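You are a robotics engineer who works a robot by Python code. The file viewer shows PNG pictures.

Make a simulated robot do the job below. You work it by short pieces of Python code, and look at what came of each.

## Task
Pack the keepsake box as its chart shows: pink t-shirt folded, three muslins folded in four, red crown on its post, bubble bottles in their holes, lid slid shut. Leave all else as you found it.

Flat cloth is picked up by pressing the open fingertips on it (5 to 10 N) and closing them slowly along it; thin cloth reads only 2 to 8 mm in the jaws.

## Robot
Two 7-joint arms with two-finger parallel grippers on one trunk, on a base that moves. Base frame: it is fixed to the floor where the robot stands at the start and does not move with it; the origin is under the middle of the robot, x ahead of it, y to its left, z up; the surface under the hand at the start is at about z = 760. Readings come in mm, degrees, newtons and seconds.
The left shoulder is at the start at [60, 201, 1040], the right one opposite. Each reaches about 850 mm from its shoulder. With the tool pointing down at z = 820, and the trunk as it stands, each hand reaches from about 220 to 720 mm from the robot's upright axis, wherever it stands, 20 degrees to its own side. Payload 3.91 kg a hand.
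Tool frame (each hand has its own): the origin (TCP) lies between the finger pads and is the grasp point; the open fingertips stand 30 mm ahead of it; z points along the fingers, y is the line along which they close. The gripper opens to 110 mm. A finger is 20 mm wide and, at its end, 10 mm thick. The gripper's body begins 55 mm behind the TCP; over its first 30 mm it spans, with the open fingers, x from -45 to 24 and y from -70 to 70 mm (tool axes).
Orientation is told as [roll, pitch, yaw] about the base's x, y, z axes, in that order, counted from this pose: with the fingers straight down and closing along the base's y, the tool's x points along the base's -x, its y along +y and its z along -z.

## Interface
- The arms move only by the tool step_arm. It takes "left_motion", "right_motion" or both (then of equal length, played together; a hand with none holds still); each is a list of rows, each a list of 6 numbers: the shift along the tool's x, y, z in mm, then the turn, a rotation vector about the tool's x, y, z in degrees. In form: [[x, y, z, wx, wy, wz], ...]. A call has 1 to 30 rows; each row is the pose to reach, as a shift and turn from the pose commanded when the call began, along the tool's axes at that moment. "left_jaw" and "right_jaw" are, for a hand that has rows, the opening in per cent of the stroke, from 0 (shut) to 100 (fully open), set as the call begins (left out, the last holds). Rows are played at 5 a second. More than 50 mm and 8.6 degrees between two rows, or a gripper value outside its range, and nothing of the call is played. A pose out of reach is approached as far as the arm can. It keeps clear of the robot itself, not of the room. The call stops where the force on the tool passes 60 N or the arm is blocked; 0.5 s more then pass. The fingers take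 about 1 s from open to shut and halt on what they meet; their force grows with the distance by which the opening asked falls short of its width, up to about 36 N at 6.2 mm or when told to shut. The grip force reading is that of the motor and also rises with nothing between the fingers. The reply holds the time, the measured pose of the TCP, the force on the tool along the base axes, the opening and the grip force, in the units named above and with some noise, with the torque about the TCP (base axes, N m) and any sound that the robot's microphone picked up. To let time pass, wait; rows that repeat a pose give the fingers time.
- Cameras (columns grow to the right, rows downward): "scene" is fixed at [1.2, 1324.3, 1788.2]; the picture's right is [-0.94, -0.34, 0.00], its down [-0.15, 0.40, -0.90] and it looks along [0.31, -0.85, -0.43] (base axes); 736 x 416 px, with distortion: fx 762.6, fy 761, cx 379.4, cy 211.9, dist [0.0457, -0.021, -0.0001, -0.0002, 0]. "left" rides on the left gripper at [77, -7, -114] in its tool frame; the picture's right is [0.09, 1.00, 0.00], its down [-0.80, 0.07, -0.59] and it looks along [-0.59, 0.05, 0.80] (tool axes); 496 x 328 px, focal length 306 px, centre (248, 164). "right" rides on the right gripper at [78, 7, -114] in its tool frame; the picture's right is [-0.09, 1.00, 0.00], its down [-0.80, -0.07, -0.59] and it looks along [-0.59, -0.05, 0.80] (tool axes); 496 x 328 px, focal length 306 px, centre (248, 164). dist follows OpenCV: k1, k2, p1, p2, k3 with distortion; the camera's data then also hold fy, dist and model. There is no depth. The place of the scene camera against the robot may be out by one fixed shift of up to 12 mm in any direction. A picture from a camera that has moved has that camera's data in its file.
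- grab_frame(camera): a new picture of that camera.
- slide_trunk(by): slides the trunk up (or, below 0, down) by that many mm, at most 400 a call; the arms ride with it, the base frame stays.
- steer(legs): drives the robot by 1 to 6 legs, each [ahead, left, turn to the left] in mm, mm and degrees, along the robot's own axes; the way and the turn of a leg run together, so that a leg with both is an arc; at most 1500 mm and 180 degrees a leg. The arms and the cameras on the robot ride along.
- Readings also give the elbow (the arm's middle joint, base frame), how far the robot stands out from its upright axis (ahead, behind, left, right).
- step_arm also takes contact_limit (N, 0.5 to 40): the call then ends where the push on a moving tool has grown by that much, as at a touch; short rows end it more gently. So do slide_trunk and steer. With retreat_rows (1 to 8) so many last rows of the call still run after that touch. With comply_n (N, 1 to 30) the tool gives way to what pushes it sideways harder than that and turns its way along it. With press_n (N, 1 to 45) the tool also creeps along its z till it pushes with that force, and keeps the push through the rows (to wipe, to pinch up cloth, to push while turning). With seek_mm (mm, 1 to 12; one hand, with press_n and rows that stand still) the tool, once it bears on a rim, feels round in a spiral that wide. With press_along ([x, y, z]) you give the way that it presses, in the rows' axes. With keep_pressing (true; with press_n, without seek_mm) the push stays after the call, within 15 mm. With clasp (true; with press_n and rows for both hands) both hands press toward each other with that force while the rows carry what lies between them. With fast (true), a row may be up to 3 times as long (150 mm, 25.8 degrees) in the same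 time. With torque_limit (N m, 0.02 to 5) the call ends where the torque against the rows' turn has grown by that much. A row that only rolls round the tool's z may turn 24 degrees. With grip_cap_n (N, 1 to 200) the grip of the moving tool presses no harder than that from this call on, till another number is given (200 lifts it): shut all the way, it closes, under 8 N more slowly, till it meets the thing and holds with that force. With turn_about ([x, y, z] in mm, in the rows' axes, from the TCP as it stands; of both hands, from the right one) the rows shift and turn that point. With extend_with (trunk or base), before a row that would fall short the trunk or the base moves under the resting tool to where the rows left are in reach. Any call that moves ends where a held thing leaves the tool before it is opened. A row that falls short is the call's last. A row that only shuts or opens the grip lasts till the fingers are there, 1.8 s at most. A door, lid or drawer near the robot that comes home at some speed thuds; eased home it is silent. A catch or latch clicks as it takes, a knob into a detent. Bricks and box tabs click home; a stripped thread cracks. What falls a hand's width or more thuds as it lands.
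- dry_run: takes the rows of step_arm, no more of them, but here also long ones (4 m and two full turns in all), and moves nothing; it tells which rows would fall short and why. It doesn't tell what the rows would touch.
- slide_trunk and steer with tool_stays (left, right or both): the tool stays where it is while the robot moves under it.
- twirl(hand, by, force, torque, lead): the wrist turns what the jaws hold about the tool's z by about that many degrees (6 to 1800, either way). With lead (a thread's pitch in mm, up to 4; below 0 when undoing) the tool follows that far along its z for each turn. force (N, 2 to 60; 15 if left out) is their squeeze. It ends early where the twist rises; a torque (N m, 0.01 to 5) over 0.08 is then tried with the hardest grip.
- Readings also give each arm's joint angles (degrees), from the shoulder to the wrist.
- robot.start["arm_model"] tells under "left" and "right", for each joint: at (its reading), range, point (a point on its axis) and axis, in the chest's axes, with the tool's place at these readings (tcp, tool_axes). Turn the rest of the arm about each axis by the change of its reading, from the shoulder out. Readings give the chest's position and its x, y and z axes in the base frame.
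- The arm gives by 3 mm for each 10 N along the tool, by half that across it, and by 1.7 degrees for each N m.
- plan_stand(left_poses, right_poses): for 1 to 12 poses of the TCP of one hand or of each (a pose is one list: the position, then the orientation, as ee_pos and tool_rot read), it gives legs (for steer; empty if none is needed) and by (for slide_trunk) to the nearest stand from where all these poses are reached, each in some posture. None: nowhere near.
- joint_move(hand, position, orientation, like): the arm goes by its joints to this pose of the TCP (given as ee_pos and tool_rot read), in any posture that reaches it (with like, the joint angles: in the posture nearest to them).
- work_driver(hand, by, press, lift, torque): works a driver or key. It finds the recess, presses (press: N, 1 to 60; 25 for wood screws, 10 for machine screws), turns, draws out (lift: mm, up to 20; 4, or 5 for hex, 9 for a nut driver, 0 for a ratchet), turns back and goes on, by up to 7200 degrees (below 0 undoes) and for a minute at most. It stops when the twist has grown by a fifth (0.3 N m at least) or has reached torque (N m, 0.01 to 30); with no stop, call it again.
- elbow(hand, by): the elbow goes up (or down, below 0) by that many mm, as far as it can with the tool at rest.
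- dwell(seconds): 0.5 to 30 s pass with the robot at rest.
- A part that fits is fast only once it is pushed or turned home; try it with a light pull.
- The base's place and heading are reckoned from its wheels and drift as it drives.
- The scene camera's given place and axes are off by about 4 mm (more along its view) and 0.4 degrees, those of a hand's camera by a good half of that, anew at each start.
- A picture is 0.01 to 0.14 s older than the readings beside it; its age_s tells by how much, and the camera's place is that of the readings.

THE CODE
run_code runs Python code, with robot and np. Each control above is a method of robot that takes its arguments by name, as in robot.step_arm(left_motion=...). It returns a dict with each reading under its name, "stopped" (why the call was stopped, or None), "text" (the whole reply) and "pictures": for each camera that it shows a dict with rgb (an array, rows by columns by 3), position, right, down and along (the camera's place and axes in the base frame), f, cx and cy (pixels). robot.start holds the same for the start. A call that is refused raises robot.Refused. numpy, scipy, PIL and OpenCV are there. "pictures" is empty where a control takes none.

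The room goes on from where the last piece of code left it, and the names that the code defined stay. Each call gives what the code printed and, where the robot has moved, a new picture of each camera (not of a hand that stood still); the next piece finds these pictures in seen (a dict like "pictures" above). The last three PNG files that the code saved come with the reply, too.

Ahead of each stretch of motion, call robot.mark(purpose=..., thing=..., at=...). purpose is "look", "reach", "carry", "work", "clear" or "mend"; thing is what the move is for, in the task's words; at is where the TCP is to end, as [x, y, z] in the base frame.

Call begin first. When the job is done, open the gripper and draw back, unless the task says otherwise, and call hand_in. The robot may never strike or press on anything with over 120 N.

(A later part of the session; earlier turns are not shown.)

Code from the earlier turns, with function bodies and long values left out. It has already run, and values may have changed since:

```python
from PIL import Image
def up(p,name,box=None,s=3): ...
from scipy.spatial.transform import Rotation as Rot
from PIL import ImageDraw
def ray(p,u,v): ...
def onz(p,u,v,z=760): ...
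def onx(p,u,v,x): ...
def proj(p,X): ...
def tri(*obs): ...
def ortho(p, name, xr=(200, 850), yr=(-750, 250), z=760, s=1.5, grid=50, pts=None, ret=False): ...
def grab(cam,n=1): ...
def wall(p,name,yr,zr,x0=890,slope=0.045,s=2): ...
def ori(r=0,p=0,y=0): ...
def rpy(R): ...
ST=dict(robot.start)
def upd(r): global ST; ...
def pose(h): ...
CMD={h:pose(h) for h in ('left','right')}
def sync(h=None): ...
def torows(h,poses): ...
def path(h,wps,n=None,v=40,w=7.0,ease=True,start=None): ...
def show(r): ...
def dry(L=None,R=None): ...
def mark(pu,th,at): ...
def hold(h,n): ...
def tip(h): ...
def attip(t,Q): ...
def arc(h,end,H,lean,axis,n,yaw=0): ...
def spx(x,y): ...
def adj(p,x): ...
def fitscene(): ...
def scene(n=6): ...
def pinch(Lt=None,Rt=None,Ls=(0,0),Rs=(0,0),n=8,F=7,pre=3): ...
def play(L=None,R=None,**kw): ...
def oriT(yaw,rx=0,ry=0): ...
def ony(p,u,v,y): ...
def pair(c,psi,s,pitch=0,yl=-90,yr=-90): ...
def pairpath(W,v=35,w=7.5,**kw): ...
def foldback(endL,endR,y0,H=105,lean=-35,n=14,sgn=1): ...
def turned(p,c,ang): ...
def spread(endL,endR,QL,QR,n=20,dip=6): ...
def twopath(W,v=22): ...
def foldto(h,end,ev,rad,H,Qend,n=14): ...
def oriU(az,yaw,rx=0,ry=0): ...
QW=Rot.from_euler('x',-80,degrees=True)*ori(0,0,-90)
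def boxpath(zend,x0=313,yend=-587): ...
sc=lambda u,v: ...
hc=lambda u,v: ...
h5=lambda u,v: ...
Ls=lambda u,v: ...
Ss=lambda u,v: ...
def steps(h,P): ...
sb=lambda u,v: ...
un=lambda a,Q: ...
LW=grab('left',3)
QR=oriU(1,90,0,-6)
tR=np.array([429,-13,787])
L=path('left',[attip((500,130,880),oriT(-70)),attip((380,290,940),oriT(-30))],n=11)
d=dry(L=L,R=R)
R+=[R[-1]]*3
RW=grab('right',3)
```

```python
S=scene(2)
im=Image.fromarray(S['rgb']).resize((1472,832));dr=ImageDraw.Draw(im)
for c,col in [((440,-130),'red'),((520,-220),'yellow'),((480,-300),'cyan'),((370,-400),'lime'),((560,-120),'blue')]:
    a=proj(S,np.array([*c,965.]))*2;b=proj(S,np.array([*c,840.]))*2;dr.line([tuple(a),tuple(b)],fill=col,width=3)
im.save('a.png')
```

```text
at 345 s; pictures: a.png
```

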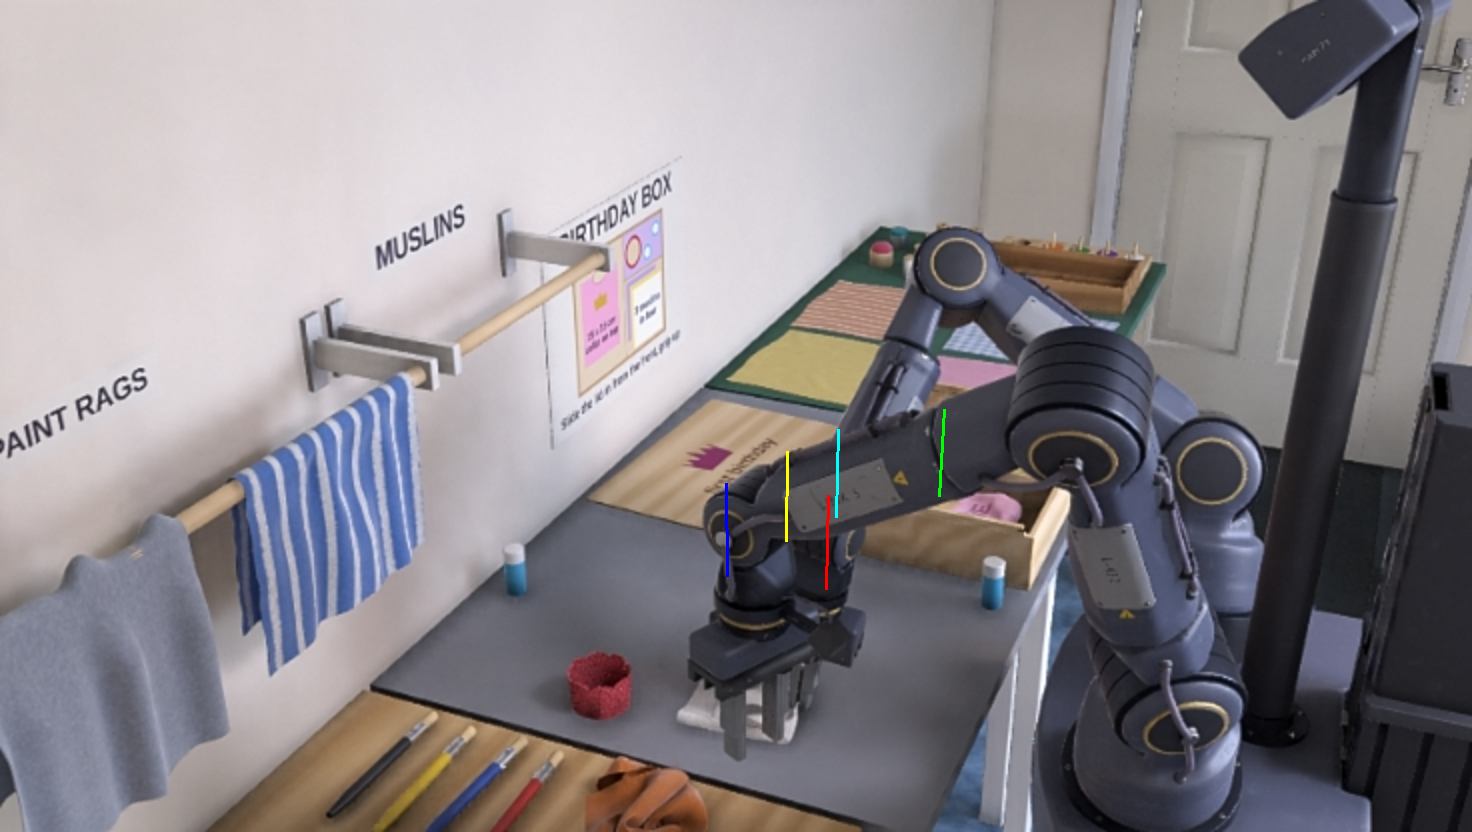

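```python
R=path('right',[attip((440,-13,890),oriT(90)),attip((440,-130,965),oriT(75))],v=22)
L=path('left',[attip((290,560,900),oriT(0))],n=len(R))
d=dry(L=L,R=R);print(d['text'][:300],len(R),steps('left',L))
if 'every row' in d['text']:
    mark('carry','white muslin',R[-1][0])
    play(L=L,R=R,grip_cap_n=22)
    S=scene(4);RW=grab('right',3)
    up(S,'b.png',box=(370,220,460,320),s=9);up(RW,'c.png',s=2)
```

```text
every row is in reach
every row is in reach 14 (np.float64(22.107858251076863), np.float64(2.307692307692315))
t=348.9 stop=None
 l p=[288.6, 560.0, 929.1] rot=[-0.2, -0.4, 0.2] F=[0.5, -0.5, -0.1] w=33.0 g=0.0
 r p=[440.8, -130.6, 992.8] rot=[-0.1, 0.2, 74.9] F=[-0.4, 0.2, -0.5] w=2.0 g=21.1
  left joints allow a turn about the tool's z of: [140.0, -280.0]
  right joints allow a turn about the tool's z of: [220.0, -160.0]
at 349 s; pictures: scene, right, left, b.png, c.png
```

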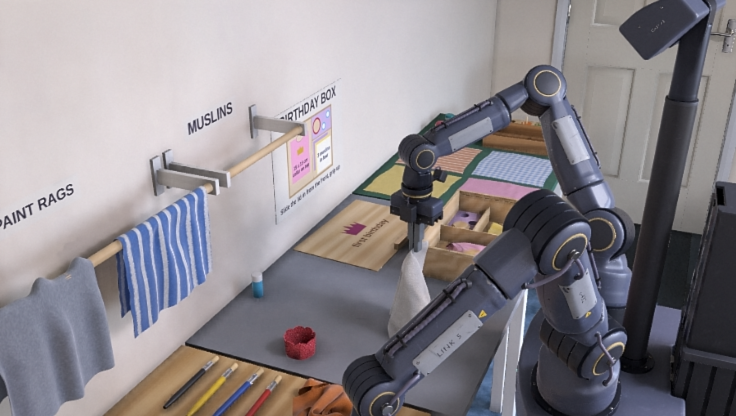

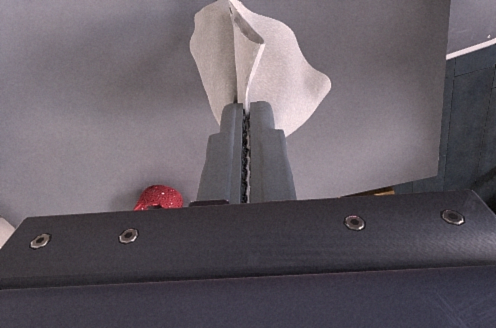

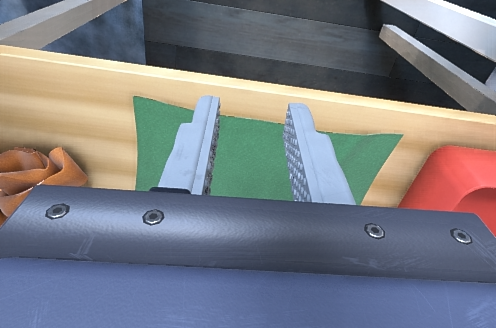

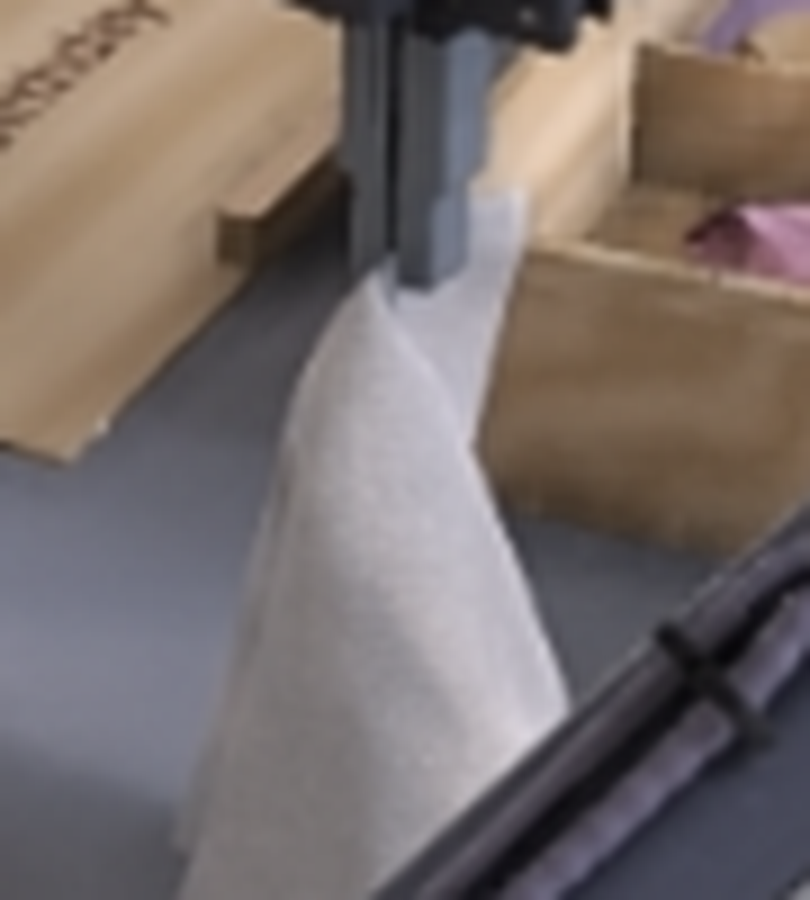

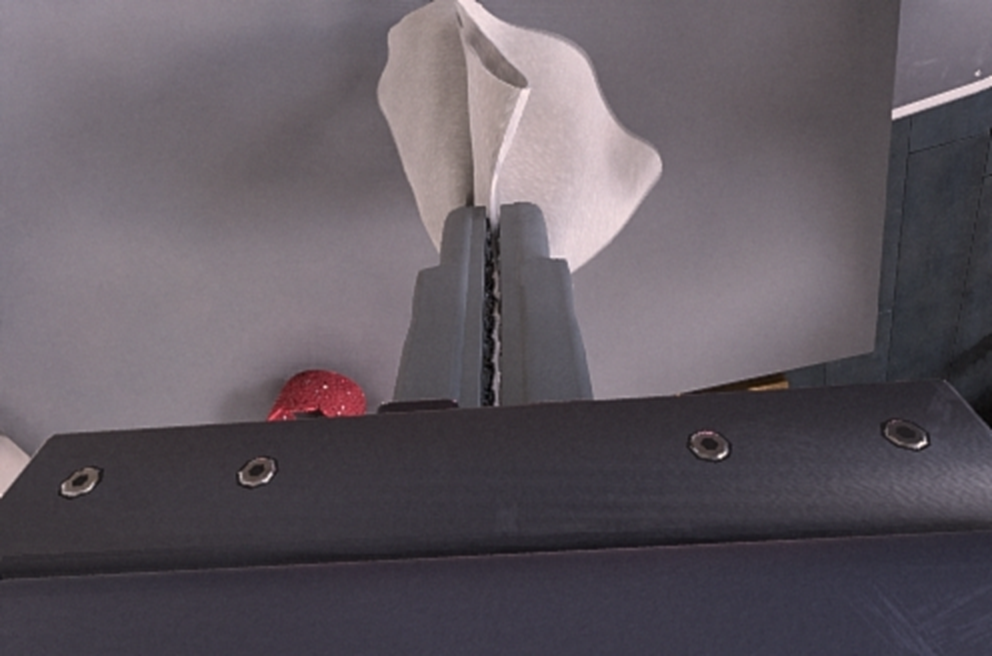

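```python
R=path('right',[attip((440,-100,1120),oriT(80)),attip((435,-30,1245),oriT(90))],n=17)
L=path('left',[attip((380,380,960),oriT(-50,-35)),attip((440,190,1000),QW)],n=17)
d=dry(L=L,R=R);print(d['text'][:300],steps('left',L),steps('right',R))
if 'every row' in d['text']:
    mark('mend','white muslin',R[-1][0])
    play(L=L,R=R,lj=22)
    robot.dwell(seconds=1.5)
    S=scene(4);up(S,'b.png',box=(350,140,470,310),s=6)
    LW=grab('left',3);up(LW,'a.png',s=2.4);RW=grab('right',3);up(RW,'c.png',s=2)
```

```text
every row is in reach
every row is in reach (np.float64(24.056923714230564), np.float64(7.493041194714804)) (np.float64(18.96907900891892), np.float64(1.3232452153639105))
t=354.0 stop=None
 l p=[439.2, 219.9, 1006.6] rot=[0.7, -80.2, -90.5] F=[0.0, 0.4, 0.5] w=24.1 g=0.0
 r p=[436.3, -30.3, 1274.6] rot=[0.0, 0.0, 89.9] F=[-0.1, 0.2, -0.6] w=2.0 g=20.8
  left joints allow a turn about the tool's z of: [130.0, -320.0]
  right joints allow a turn about the tool's z of: [240.0, -110.0]
at 356 s; pictures: scene, right, left, b.png, a.png, c.png
```

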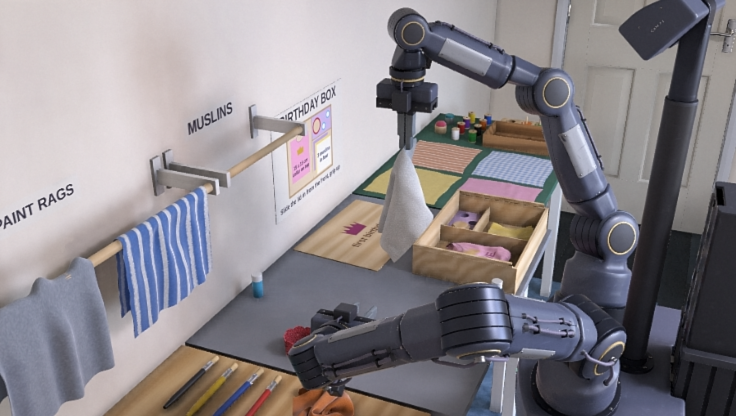

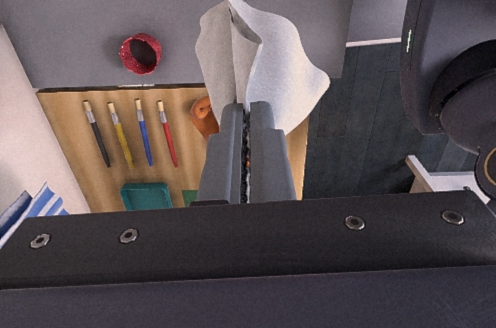

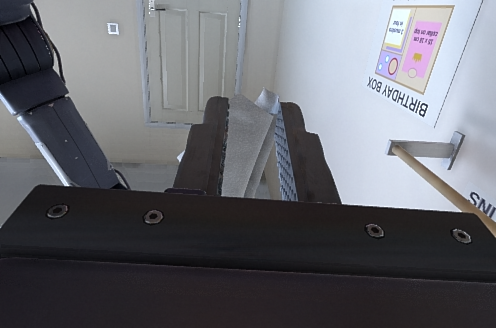

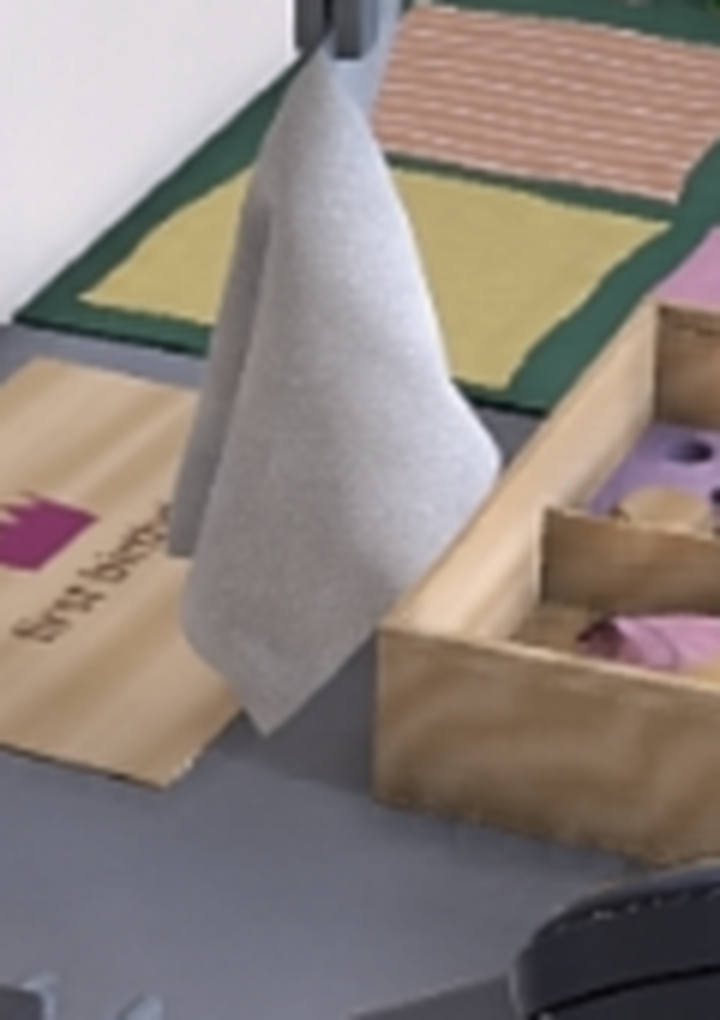

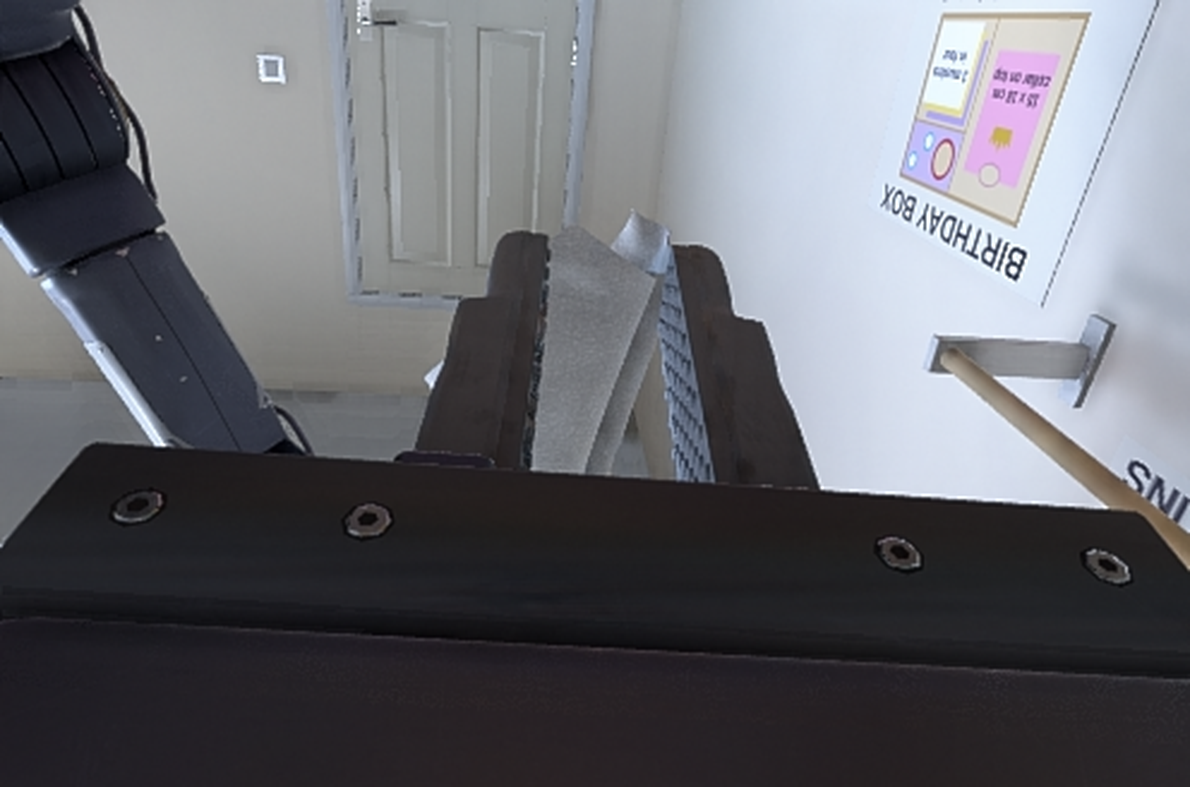

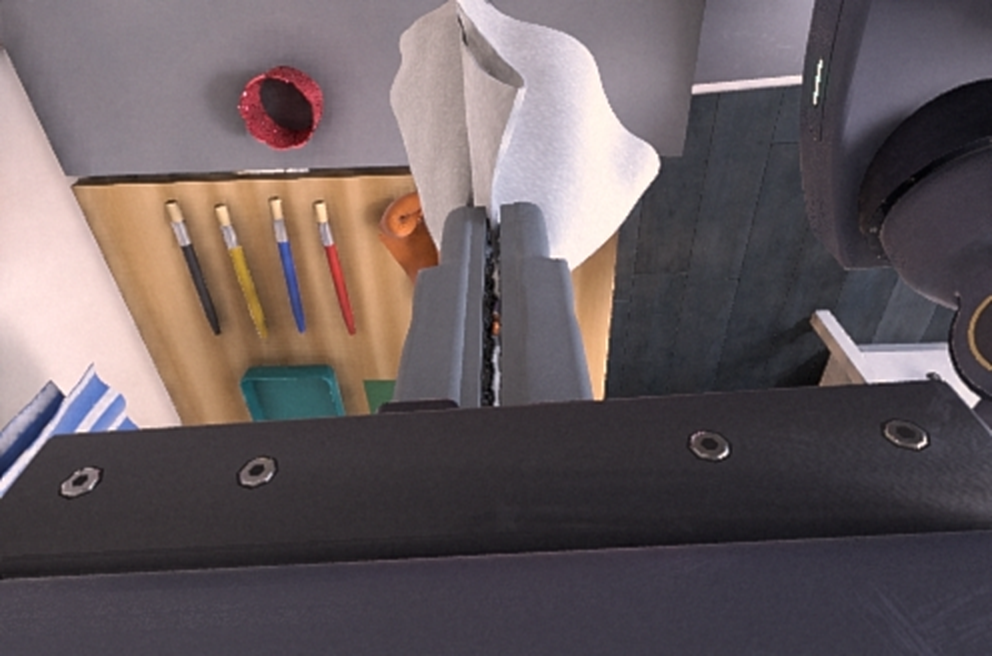

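```python
S=scene(5);LW=grab('left',5)
up(S,'b.png',box=(370,200,440,270),s=12);up(LW,'a.png',box=(170,70,300,180),s=8)
sb=lambda u,v:(S,u/6+350-.42,v/6+140-.42);lb=lambda u,v:(LW,u/2.4-.3,v/2.4-.3)
print(tri(sb(265,737),lb(575,226)));print(tri(sb(183,620),lb(657,278)));print(tri(sb(501,462),lb(425,380)));print(tri(sb(180,556),lb(632,210)))
```

```text
(array([ 432.8,   43.2, 1021.6]), [1.7, 1.7])
(array([ 471.6,   19.9, 1048.1]), [2.5, 2.5])
(array([ 363.1,    2.1, 1117.9]), [0.4, 0.4])
(array([ 477.5,  -39.3, 1036.7]), [14.0, 14.0])
at 356 s; pictures: b.png, a.png
```

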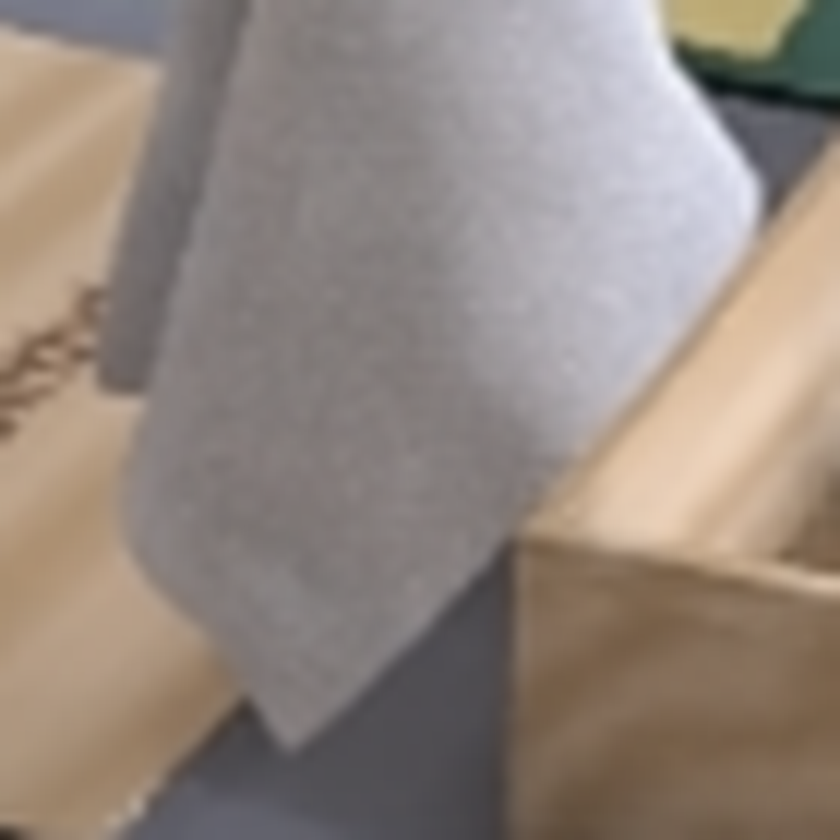

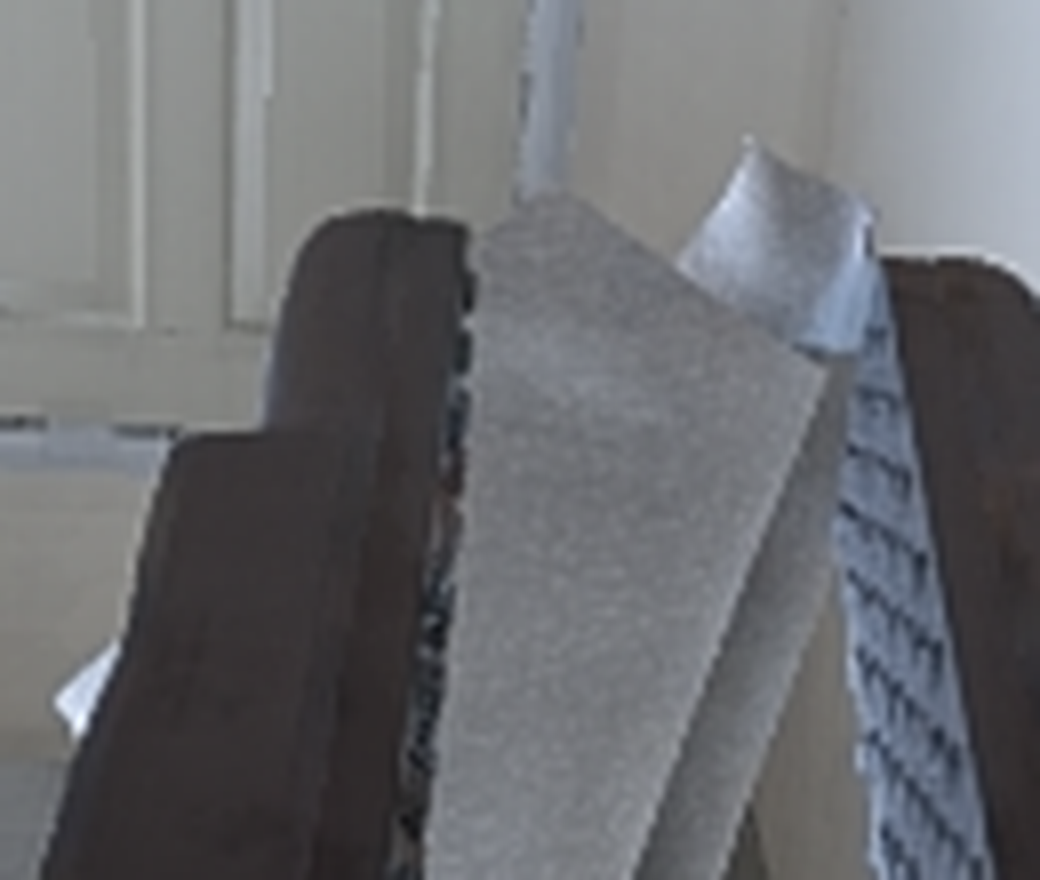

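```python
def frame(z,n):
    z=np.array(z,float);z/=np.linalg.norm(z);y=np.array(n,float);y-=z*(y@z);y/=np.linalg.norm(y)
    return Rot.from_matrix(np.c_[np.cross(y,z),y,z])
print(QW.as_matrix().round(2))
c0=np.array([432.8,43.2,1021.6]);g0=np.array([436.3,-30.3,0]);g1=np.array([395,-30,0])
T=Rot.from_euler('z',-62,degrees=True)
c1=g1+T.apply(c0-g0);n1=T.apply([0.17,0.87,0.45]);e1=T.apply([0.75,-0.44,0.5]);e2=T.apply([-0.556,-0.325,0.762])
z1=e1-0.25*e2;print(c1,n1,e1,e2,z1/np.linalg.norm(z1))
QG=frame(z1,n1);print(QG.as_matrix().round(2),rpy(QG))
pre=(c1-QG.apply([8,0,12+65]),QG)
L=path('left',[pre],n=11);R=path('right',[attip((395,-30,1245),oriT(28))],n=11)
d=dry(L=L,R=R);print(d['text'][:300],steps('left',L),steps('right',R),pre[0])
d=dry(L=[pre,(c1-QG.apply([8,0,12]),QG)]);print(d['text'][:300])
```

```text
[[-0.   1.  -0. ]
 [ 0.2 -0.  -1. ]
 [-1.  -0.  -0.2]]
[ 458.3    7.6 1021.6] [0.8 0.3 0.5] [-0.  -0.9  0.5] [-0.5  0.3  0.8] [ 0.1 -0.9  0.3]
[[ 0.5  0.9  0.1]
 [-0.2  0.2 -0.9]
 [-0.8  0.5  0.3]] [123.8 -56.4 156.9]
every row is in reach
every row is in reach (np.float64(13.749613093467037), np.float64(4.066525853275421)) (np.float64(4.0), np.float64(6.200000000000013)) [ 446.5   82.2 1004.6]
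every row is in reach
every row is in reach
at 356 s; pictures: scene
```

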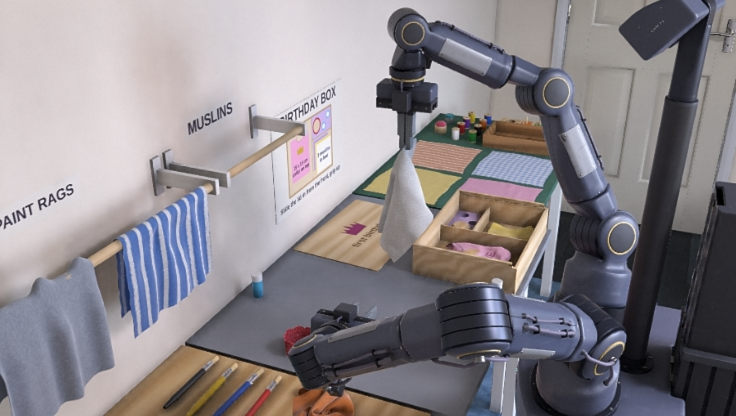

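```python
mark('mend','white muslin corner',(c1-QG.apply([8,0,12])))
play(L=L,R=R,lj=26)
robot.dwell(seconds=1.5)
print(ST['left_elbow'])
S=scene(4);up(S,'b.png',box=(350,190,470,310),s=7)
LW=grab('left',4);up(LW,'a.png',s=2.4)
```

```text
t=358.9 stop=None
 l p=[445.8, 83.0, 1005.8] rot=[123.8, -56.3, 157.2] F=[-0.4, 0.2, 0.2] w=29.2 g=0.0
 r p=[396.7, -30.2, 1274.6] rot=[0.1, 0.0, 27.9] F=[-0.2, 0.1, -0.4] w=2.0 g=20.9
  left joints allow a turn about the tool's z of: [70.0, -360.0]
  right joints allow a turn about the tool's z of: [180.0, -190.0]
[237.0, 489.0, 1040.0]
at 361 s; pictures: scene, right, left, b.png, a.png
```

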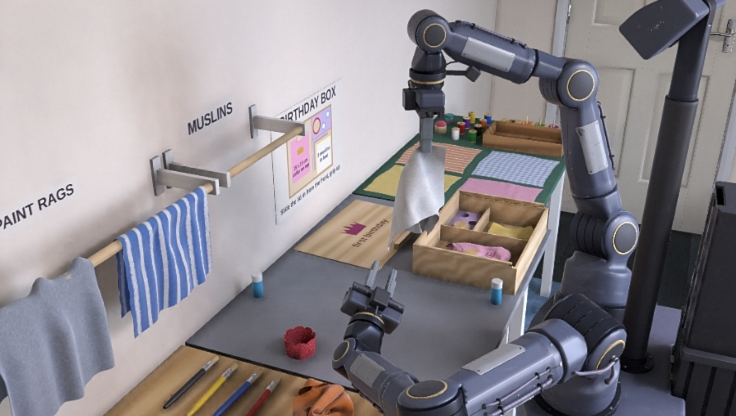

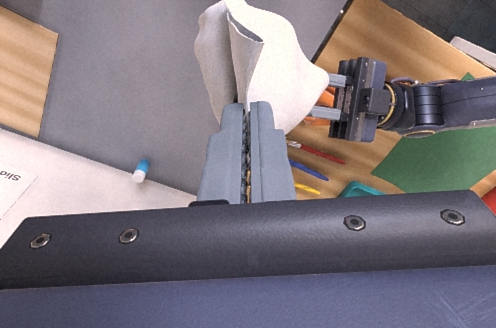

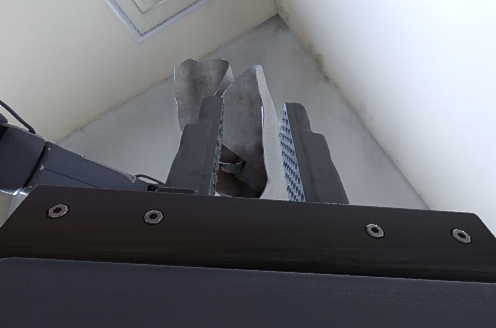

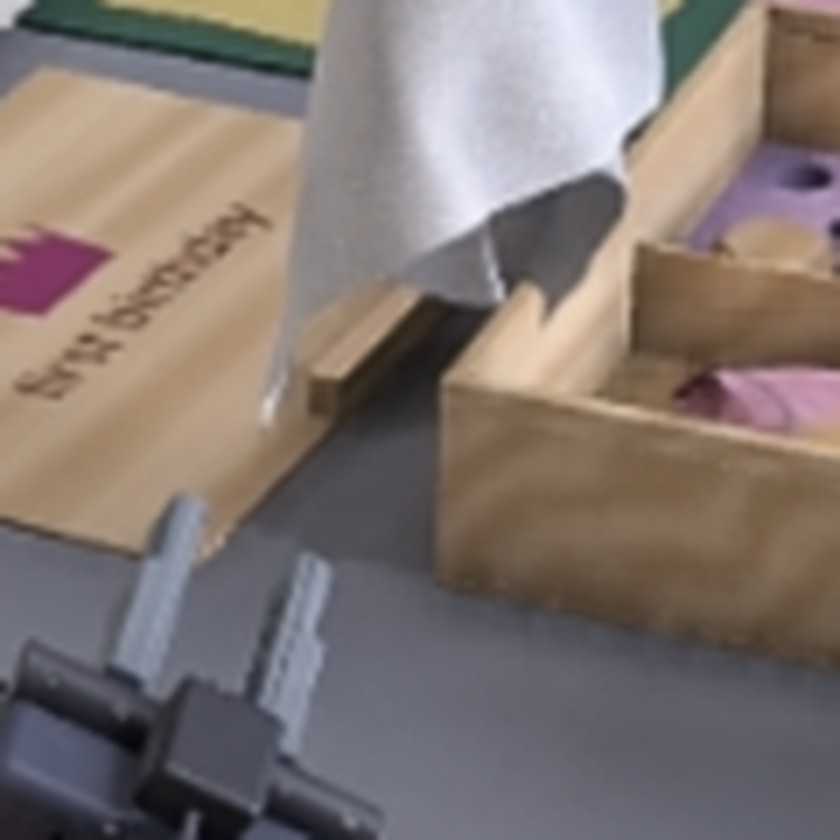

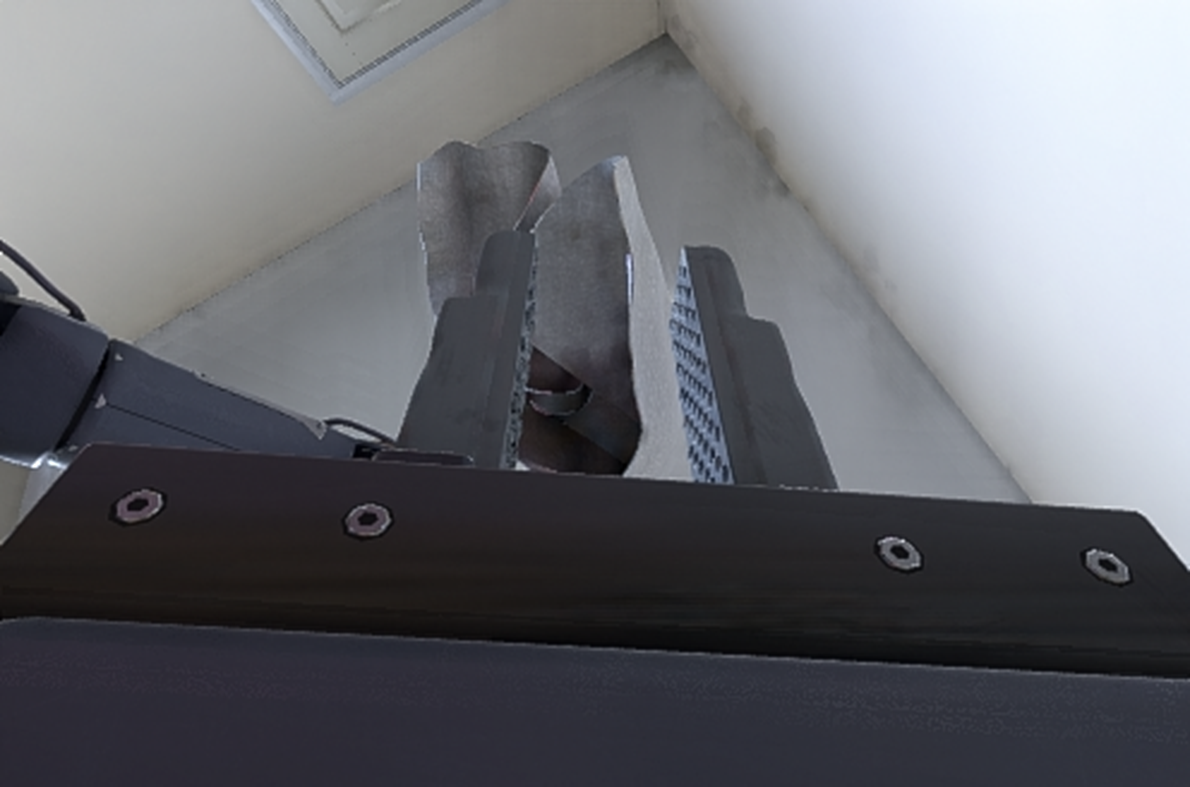

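```python
print(proj(S,c1),proj(LW,c1)*2.4)
c,e=tri((S,387.6,250.7),(LW,628/2.4-.3,258/2.4-.3));print(c,e)
p,Q=pose('left');print(Q.inv().apply(c-p))
```

```text
[386.9 252.2] [598.5 171.7]
[ 453.3   25.4 1036.1] [2.6, 2.6]
[-9.   6.2 64.6]
at 361 s; pictures: none, as the robot has not moved
```

```python
up(LW,'a.png',box=(220,50,300,130),s=11)
c,e=tri((S,387.6,250.7),(LW,617/2.4-.3,157/2.4-.3));print(c,e)
print(Q.inv().apply(c-p))
for k in (0,20,40): print(proj(LW,c+k*e1),proj(LW,c+k*e2),proj(S,c+k*e1),proj(S,c+k*e2))
up(S,'b.png',box=(370,215,420,265),s=16)
```

```text
[ 461.4    2.1 1022.7] [2.8, 2.8]
[11.3  1.3 83.3]
[252.5  65.7] [252.5  65.7] [386.3 250.3] [386.3 250.3]
[251.2  63.4] [248.8  95.8] [389.4 242.5] [390.3 246.2]
[250.   61.5] [245.4 123.3] [392.4 234.8] [394.3 242. ]
at 361 s; pictures: a.png, b.png
```

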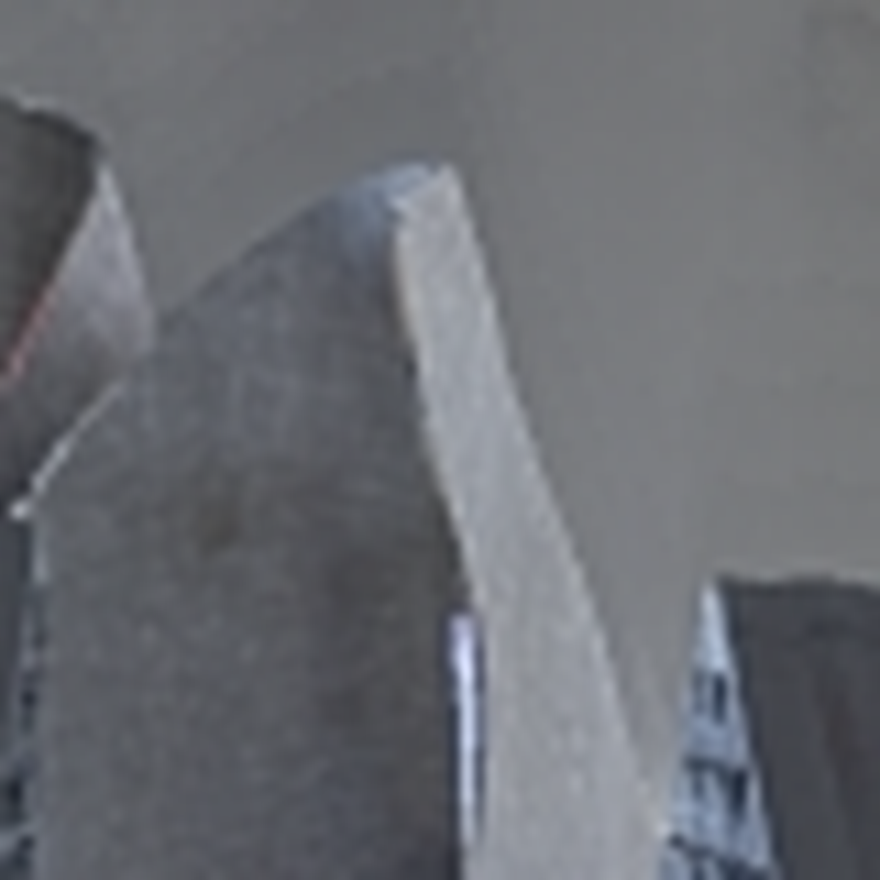

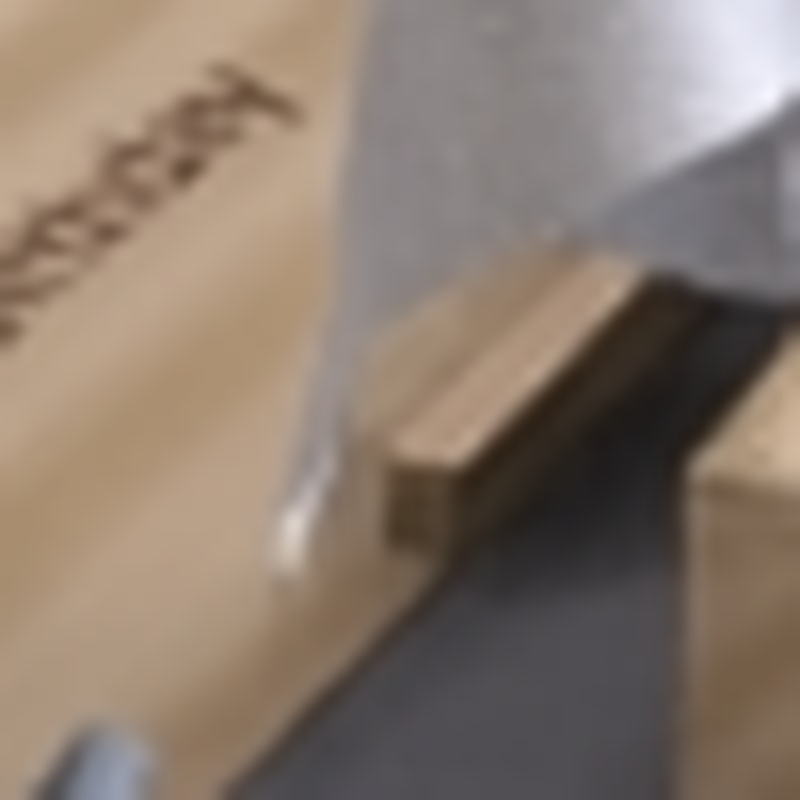

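```python
c,e=tri((S,387.6,251),(LW,255.4,68.6));print(c,e)
c=(c*2+c1)/3
tg=(c-QG.apply([7,-1.5,11]),QG)
mark('mend','white muslin corner',tg[0])
play(L=path('left',[tg],v=16),quiet=True)
LW=grab('left',3);up(LW,'a.png',box=(170,60,340,200),s=6);S=scene(3);up(S,'b.png',box=(360,215,420,275),s=14)
print(proj(LW,c))
```

```text
[ 460.2    4.3 1023.2] [2.3, 2.3]
[247.1 122.7]
at 362 s; pictures: scene, left, a.png, b.png
```

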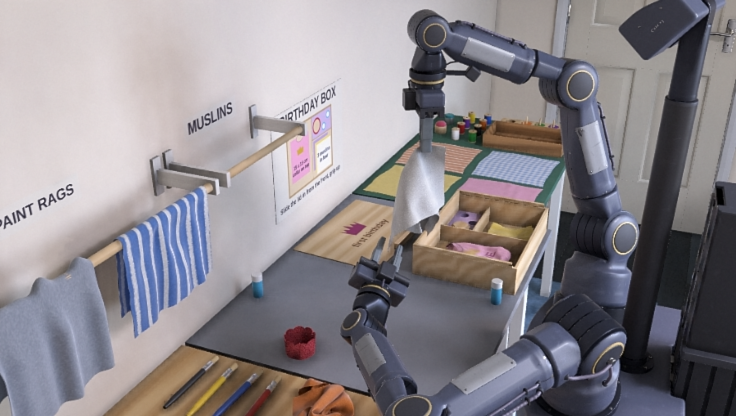

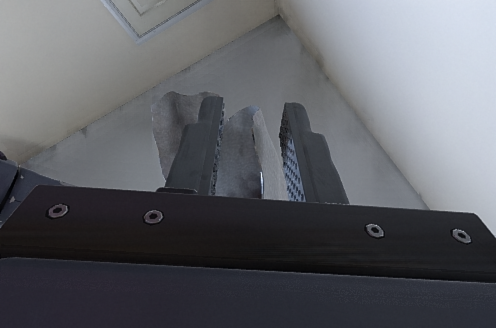

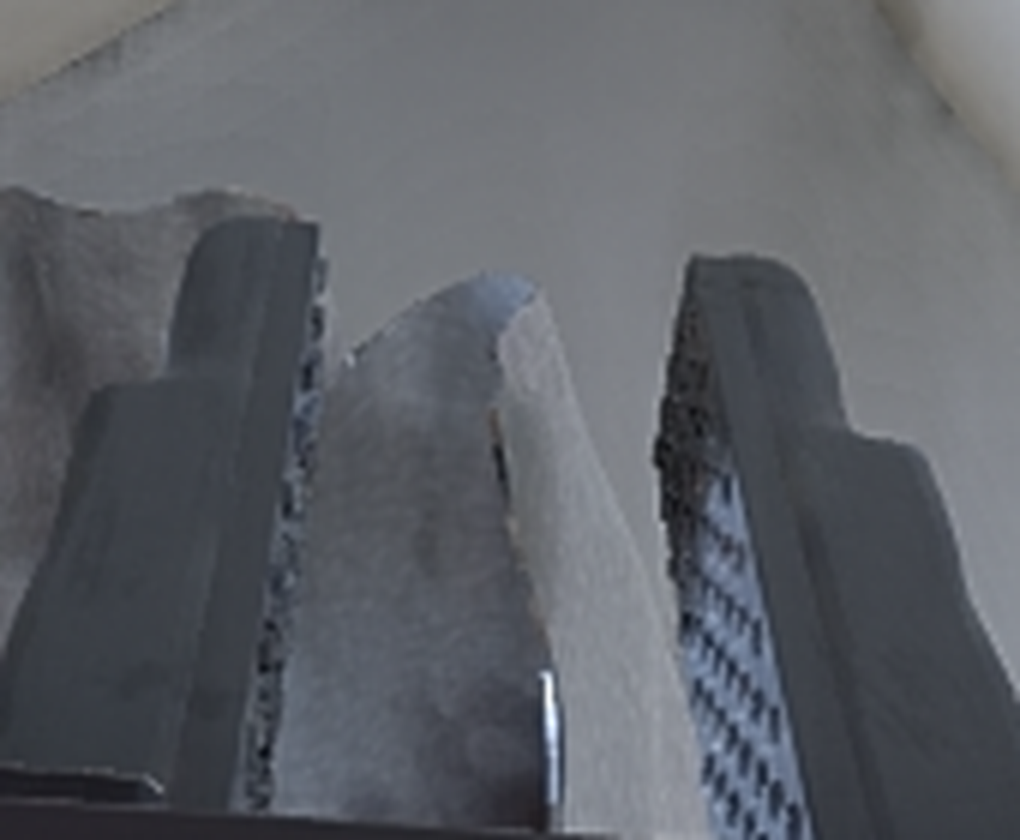

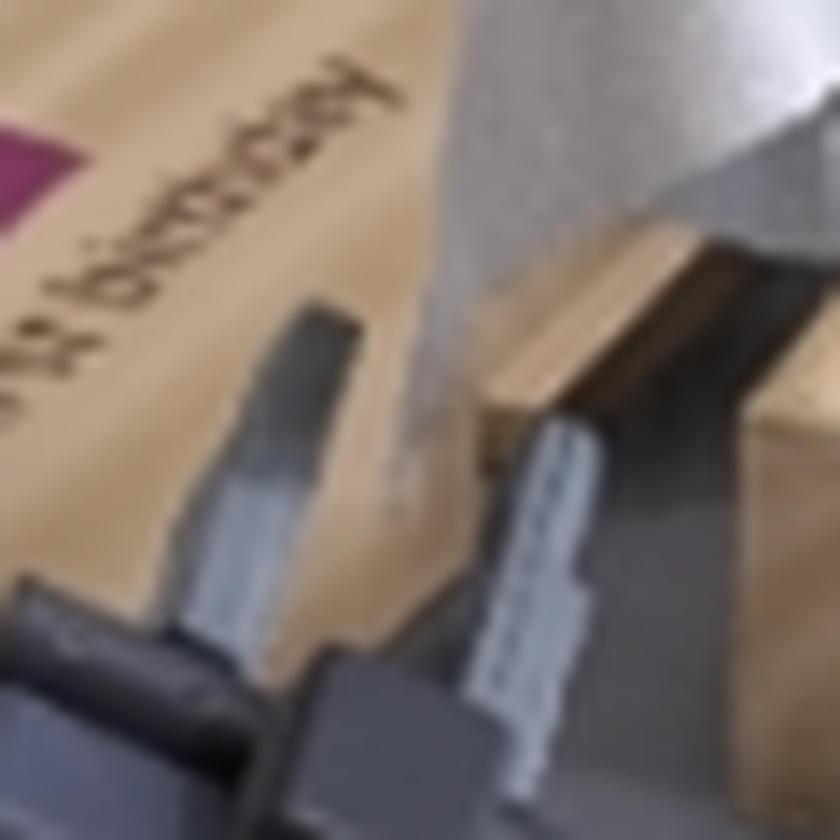

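```python
c,e=tri((S,388.1,251),(LW,253,115.5));p,Q=pose('left');t=Q.inv().apply(c-p);print(c,e,t)
dz=np.clip(t[2]-10,0,8);dx=np.clip(t[0]-7,0,5)
L=path('left',[(CMD['left'][0]+QG.apply([dx,0,dz]),None)],n=1)
play(L=L+[L[-1]]*4,lj=0,grip_cap_n=22)
LW=grab('left',3);up(LW,'a.png',box=(170,60,340,200),s=6)
print(tip('left'),tip('right'),np.linalg.norm(tip('left')-tip('right')))
```

```text
[ 460.5    1.9 1022.2] [2.9, 2.9] [10.  -1.7 15. ]
t=363.6 stop=None
 l p=[457.8, 12.7, 1025.8] rot=[124.4, -56.2, 156.6] F=[-0.2, 0.5, -0.1] w=1.7 g=19.2
 r p=[396.7, -30.4, 1274.6] rot=[0.1, 0.0, 27.9] F=[-0.2, 0.1, -0.5] w=2.0 g=21.5
  left_mean force: [-0.2, 0.62, 0.55]
  right_mean force: [-0.18, 0.11, -0.57]
  left joints allow a turn about the tool's z of: [70.0, -360.0]
[ 461.2  -16.1 1034.1] [ 395.  -30. 1245.] 221.47364512792444
at 364 s; pictures: scene, left, a.png
```

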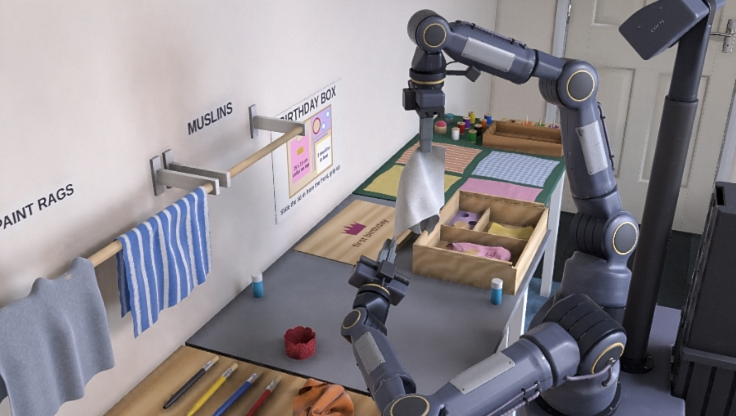

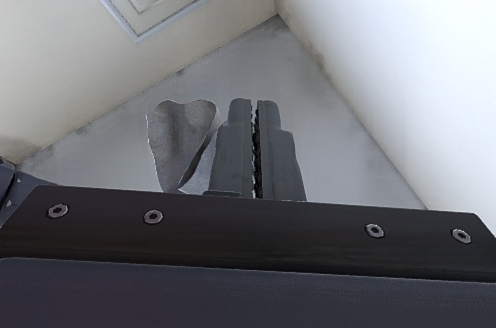

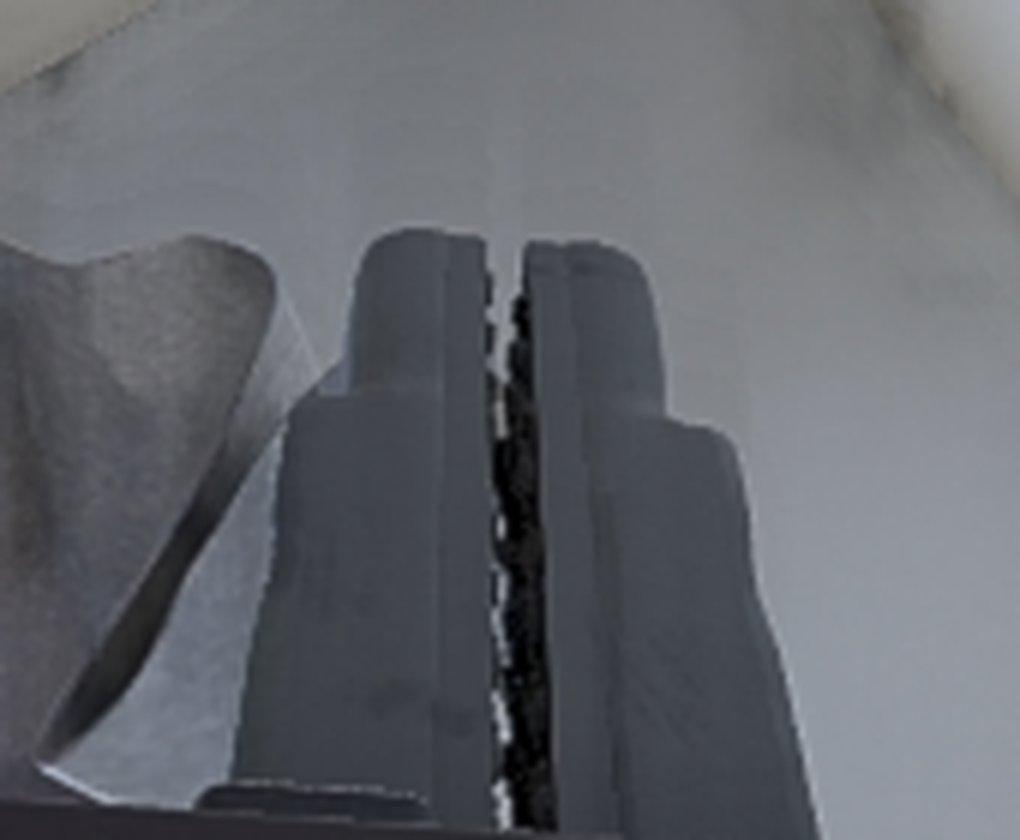

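```python
L1,R1=spread((435,55,1165),(420,-135,1165),oriT(-90,-25),oriT(70,25),n=14,dip=0)
eL=attip((435,30,1230),oriT(-90));eR=attip((435,-200,1010),oriT(90,75))
L2=[L1[-1]]*2+path('left',[eL],n=9,start=L1[-1]);R2=[R1[-1]]*2+path('right',[attip((425,-190,1130),oriT(80,45)),eR],n=9,start=R1[-1])
d=dry(L=L1+L2,R=R1+R2);print(d['text'][:500],steps('left',L1+L2),steps('right',R1+R2))
print([round(float(np.linalg.norm((a[0]-a[1].apply([0,0,100]))-(b[0]-b[1].apply([0,0,100]))))) for a,b in zip(L1+L2,R1+R2)])
```

```text
every row is in reach
every row is in reach (np.float64(15.026427841639185), np.float64(6.630932917481691)) (np.float64(28.80828605511337), np.float64(6.740544240928605))
[405, 399, 392, 385, 378, 370, 362, 353, 344, 335, 326, 316, 306, 300, 300, 300, 310, 331, 353, 374, 391, 411, 435, 462, 476]
at 365 s; pictures: scene
```

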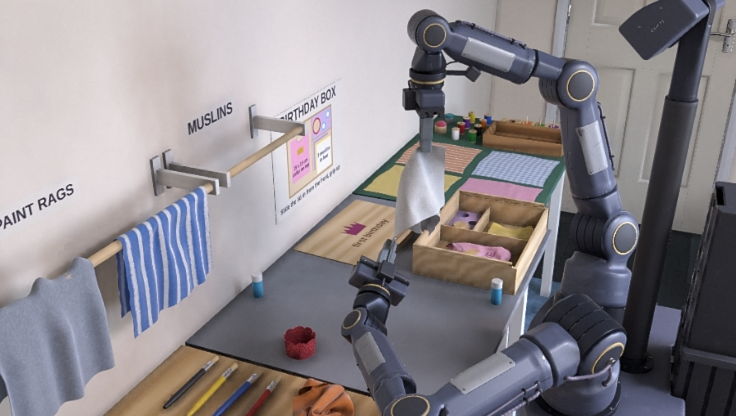

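```python
mark('mend','white muslin',eL[0])
r=play(L=L1,R=R1)
if r['stopped'] is None and ST['left_jaw_width' if 'left_jaw_width' in ST else [k for k in ST if k.startswith('left') and ('width' in k or 'open' in k)][0]]>0.8:
    play(L=L2,R=R2,rj=24)
    robot.dwell(seconds=3)
    S=scene(4);up(S,'b.png',box=(340,150,500,330),s=5)
    LW=grab('left',3);up(LW,'a.png',s=2);RW=grab('right',3);up(RW,'c.png',s=2.4)
```

```text
t=369.2 stop=None
 l p=[433.5, 68.8, 1192.9] rot=[0.5, -25.1, -90.1] F=[0.4, 0.4, -0.1] w=1.7 g=21.8
 r p=[420.8, -148.7, 1192.2] rot=[9.1, -23.5, 68.0] F=[-0.2, 0.0, -0.3] w=2.0 g=21.1
  left joints allow a turn about the tool's z of: [150.0, -240.0]
  right joints allow a turn about the tool's z of: [240.0, -110.0]
t=372.3 stop=None
 l p=[435.1, 29.5, 1259.7] rot=[0.2, -0.1, -89.7] F=[0.7, -0.2, -0.3] w=1.7 g=22.0
 r p=[435.2, -229.7, 1017.9] rot=[0.2, -75.3, 89.8] F=[-0.4, 0.0, 0.0] w=26.9 g=0.1
  left joints allow a turn about the tool's z of: [120.0, -230.0]
  right joints allow a turn about the tool's z of: [320.0, -40.0]
at 376 s; pictures: scene, right, left, b.png, a.png, c.png
```

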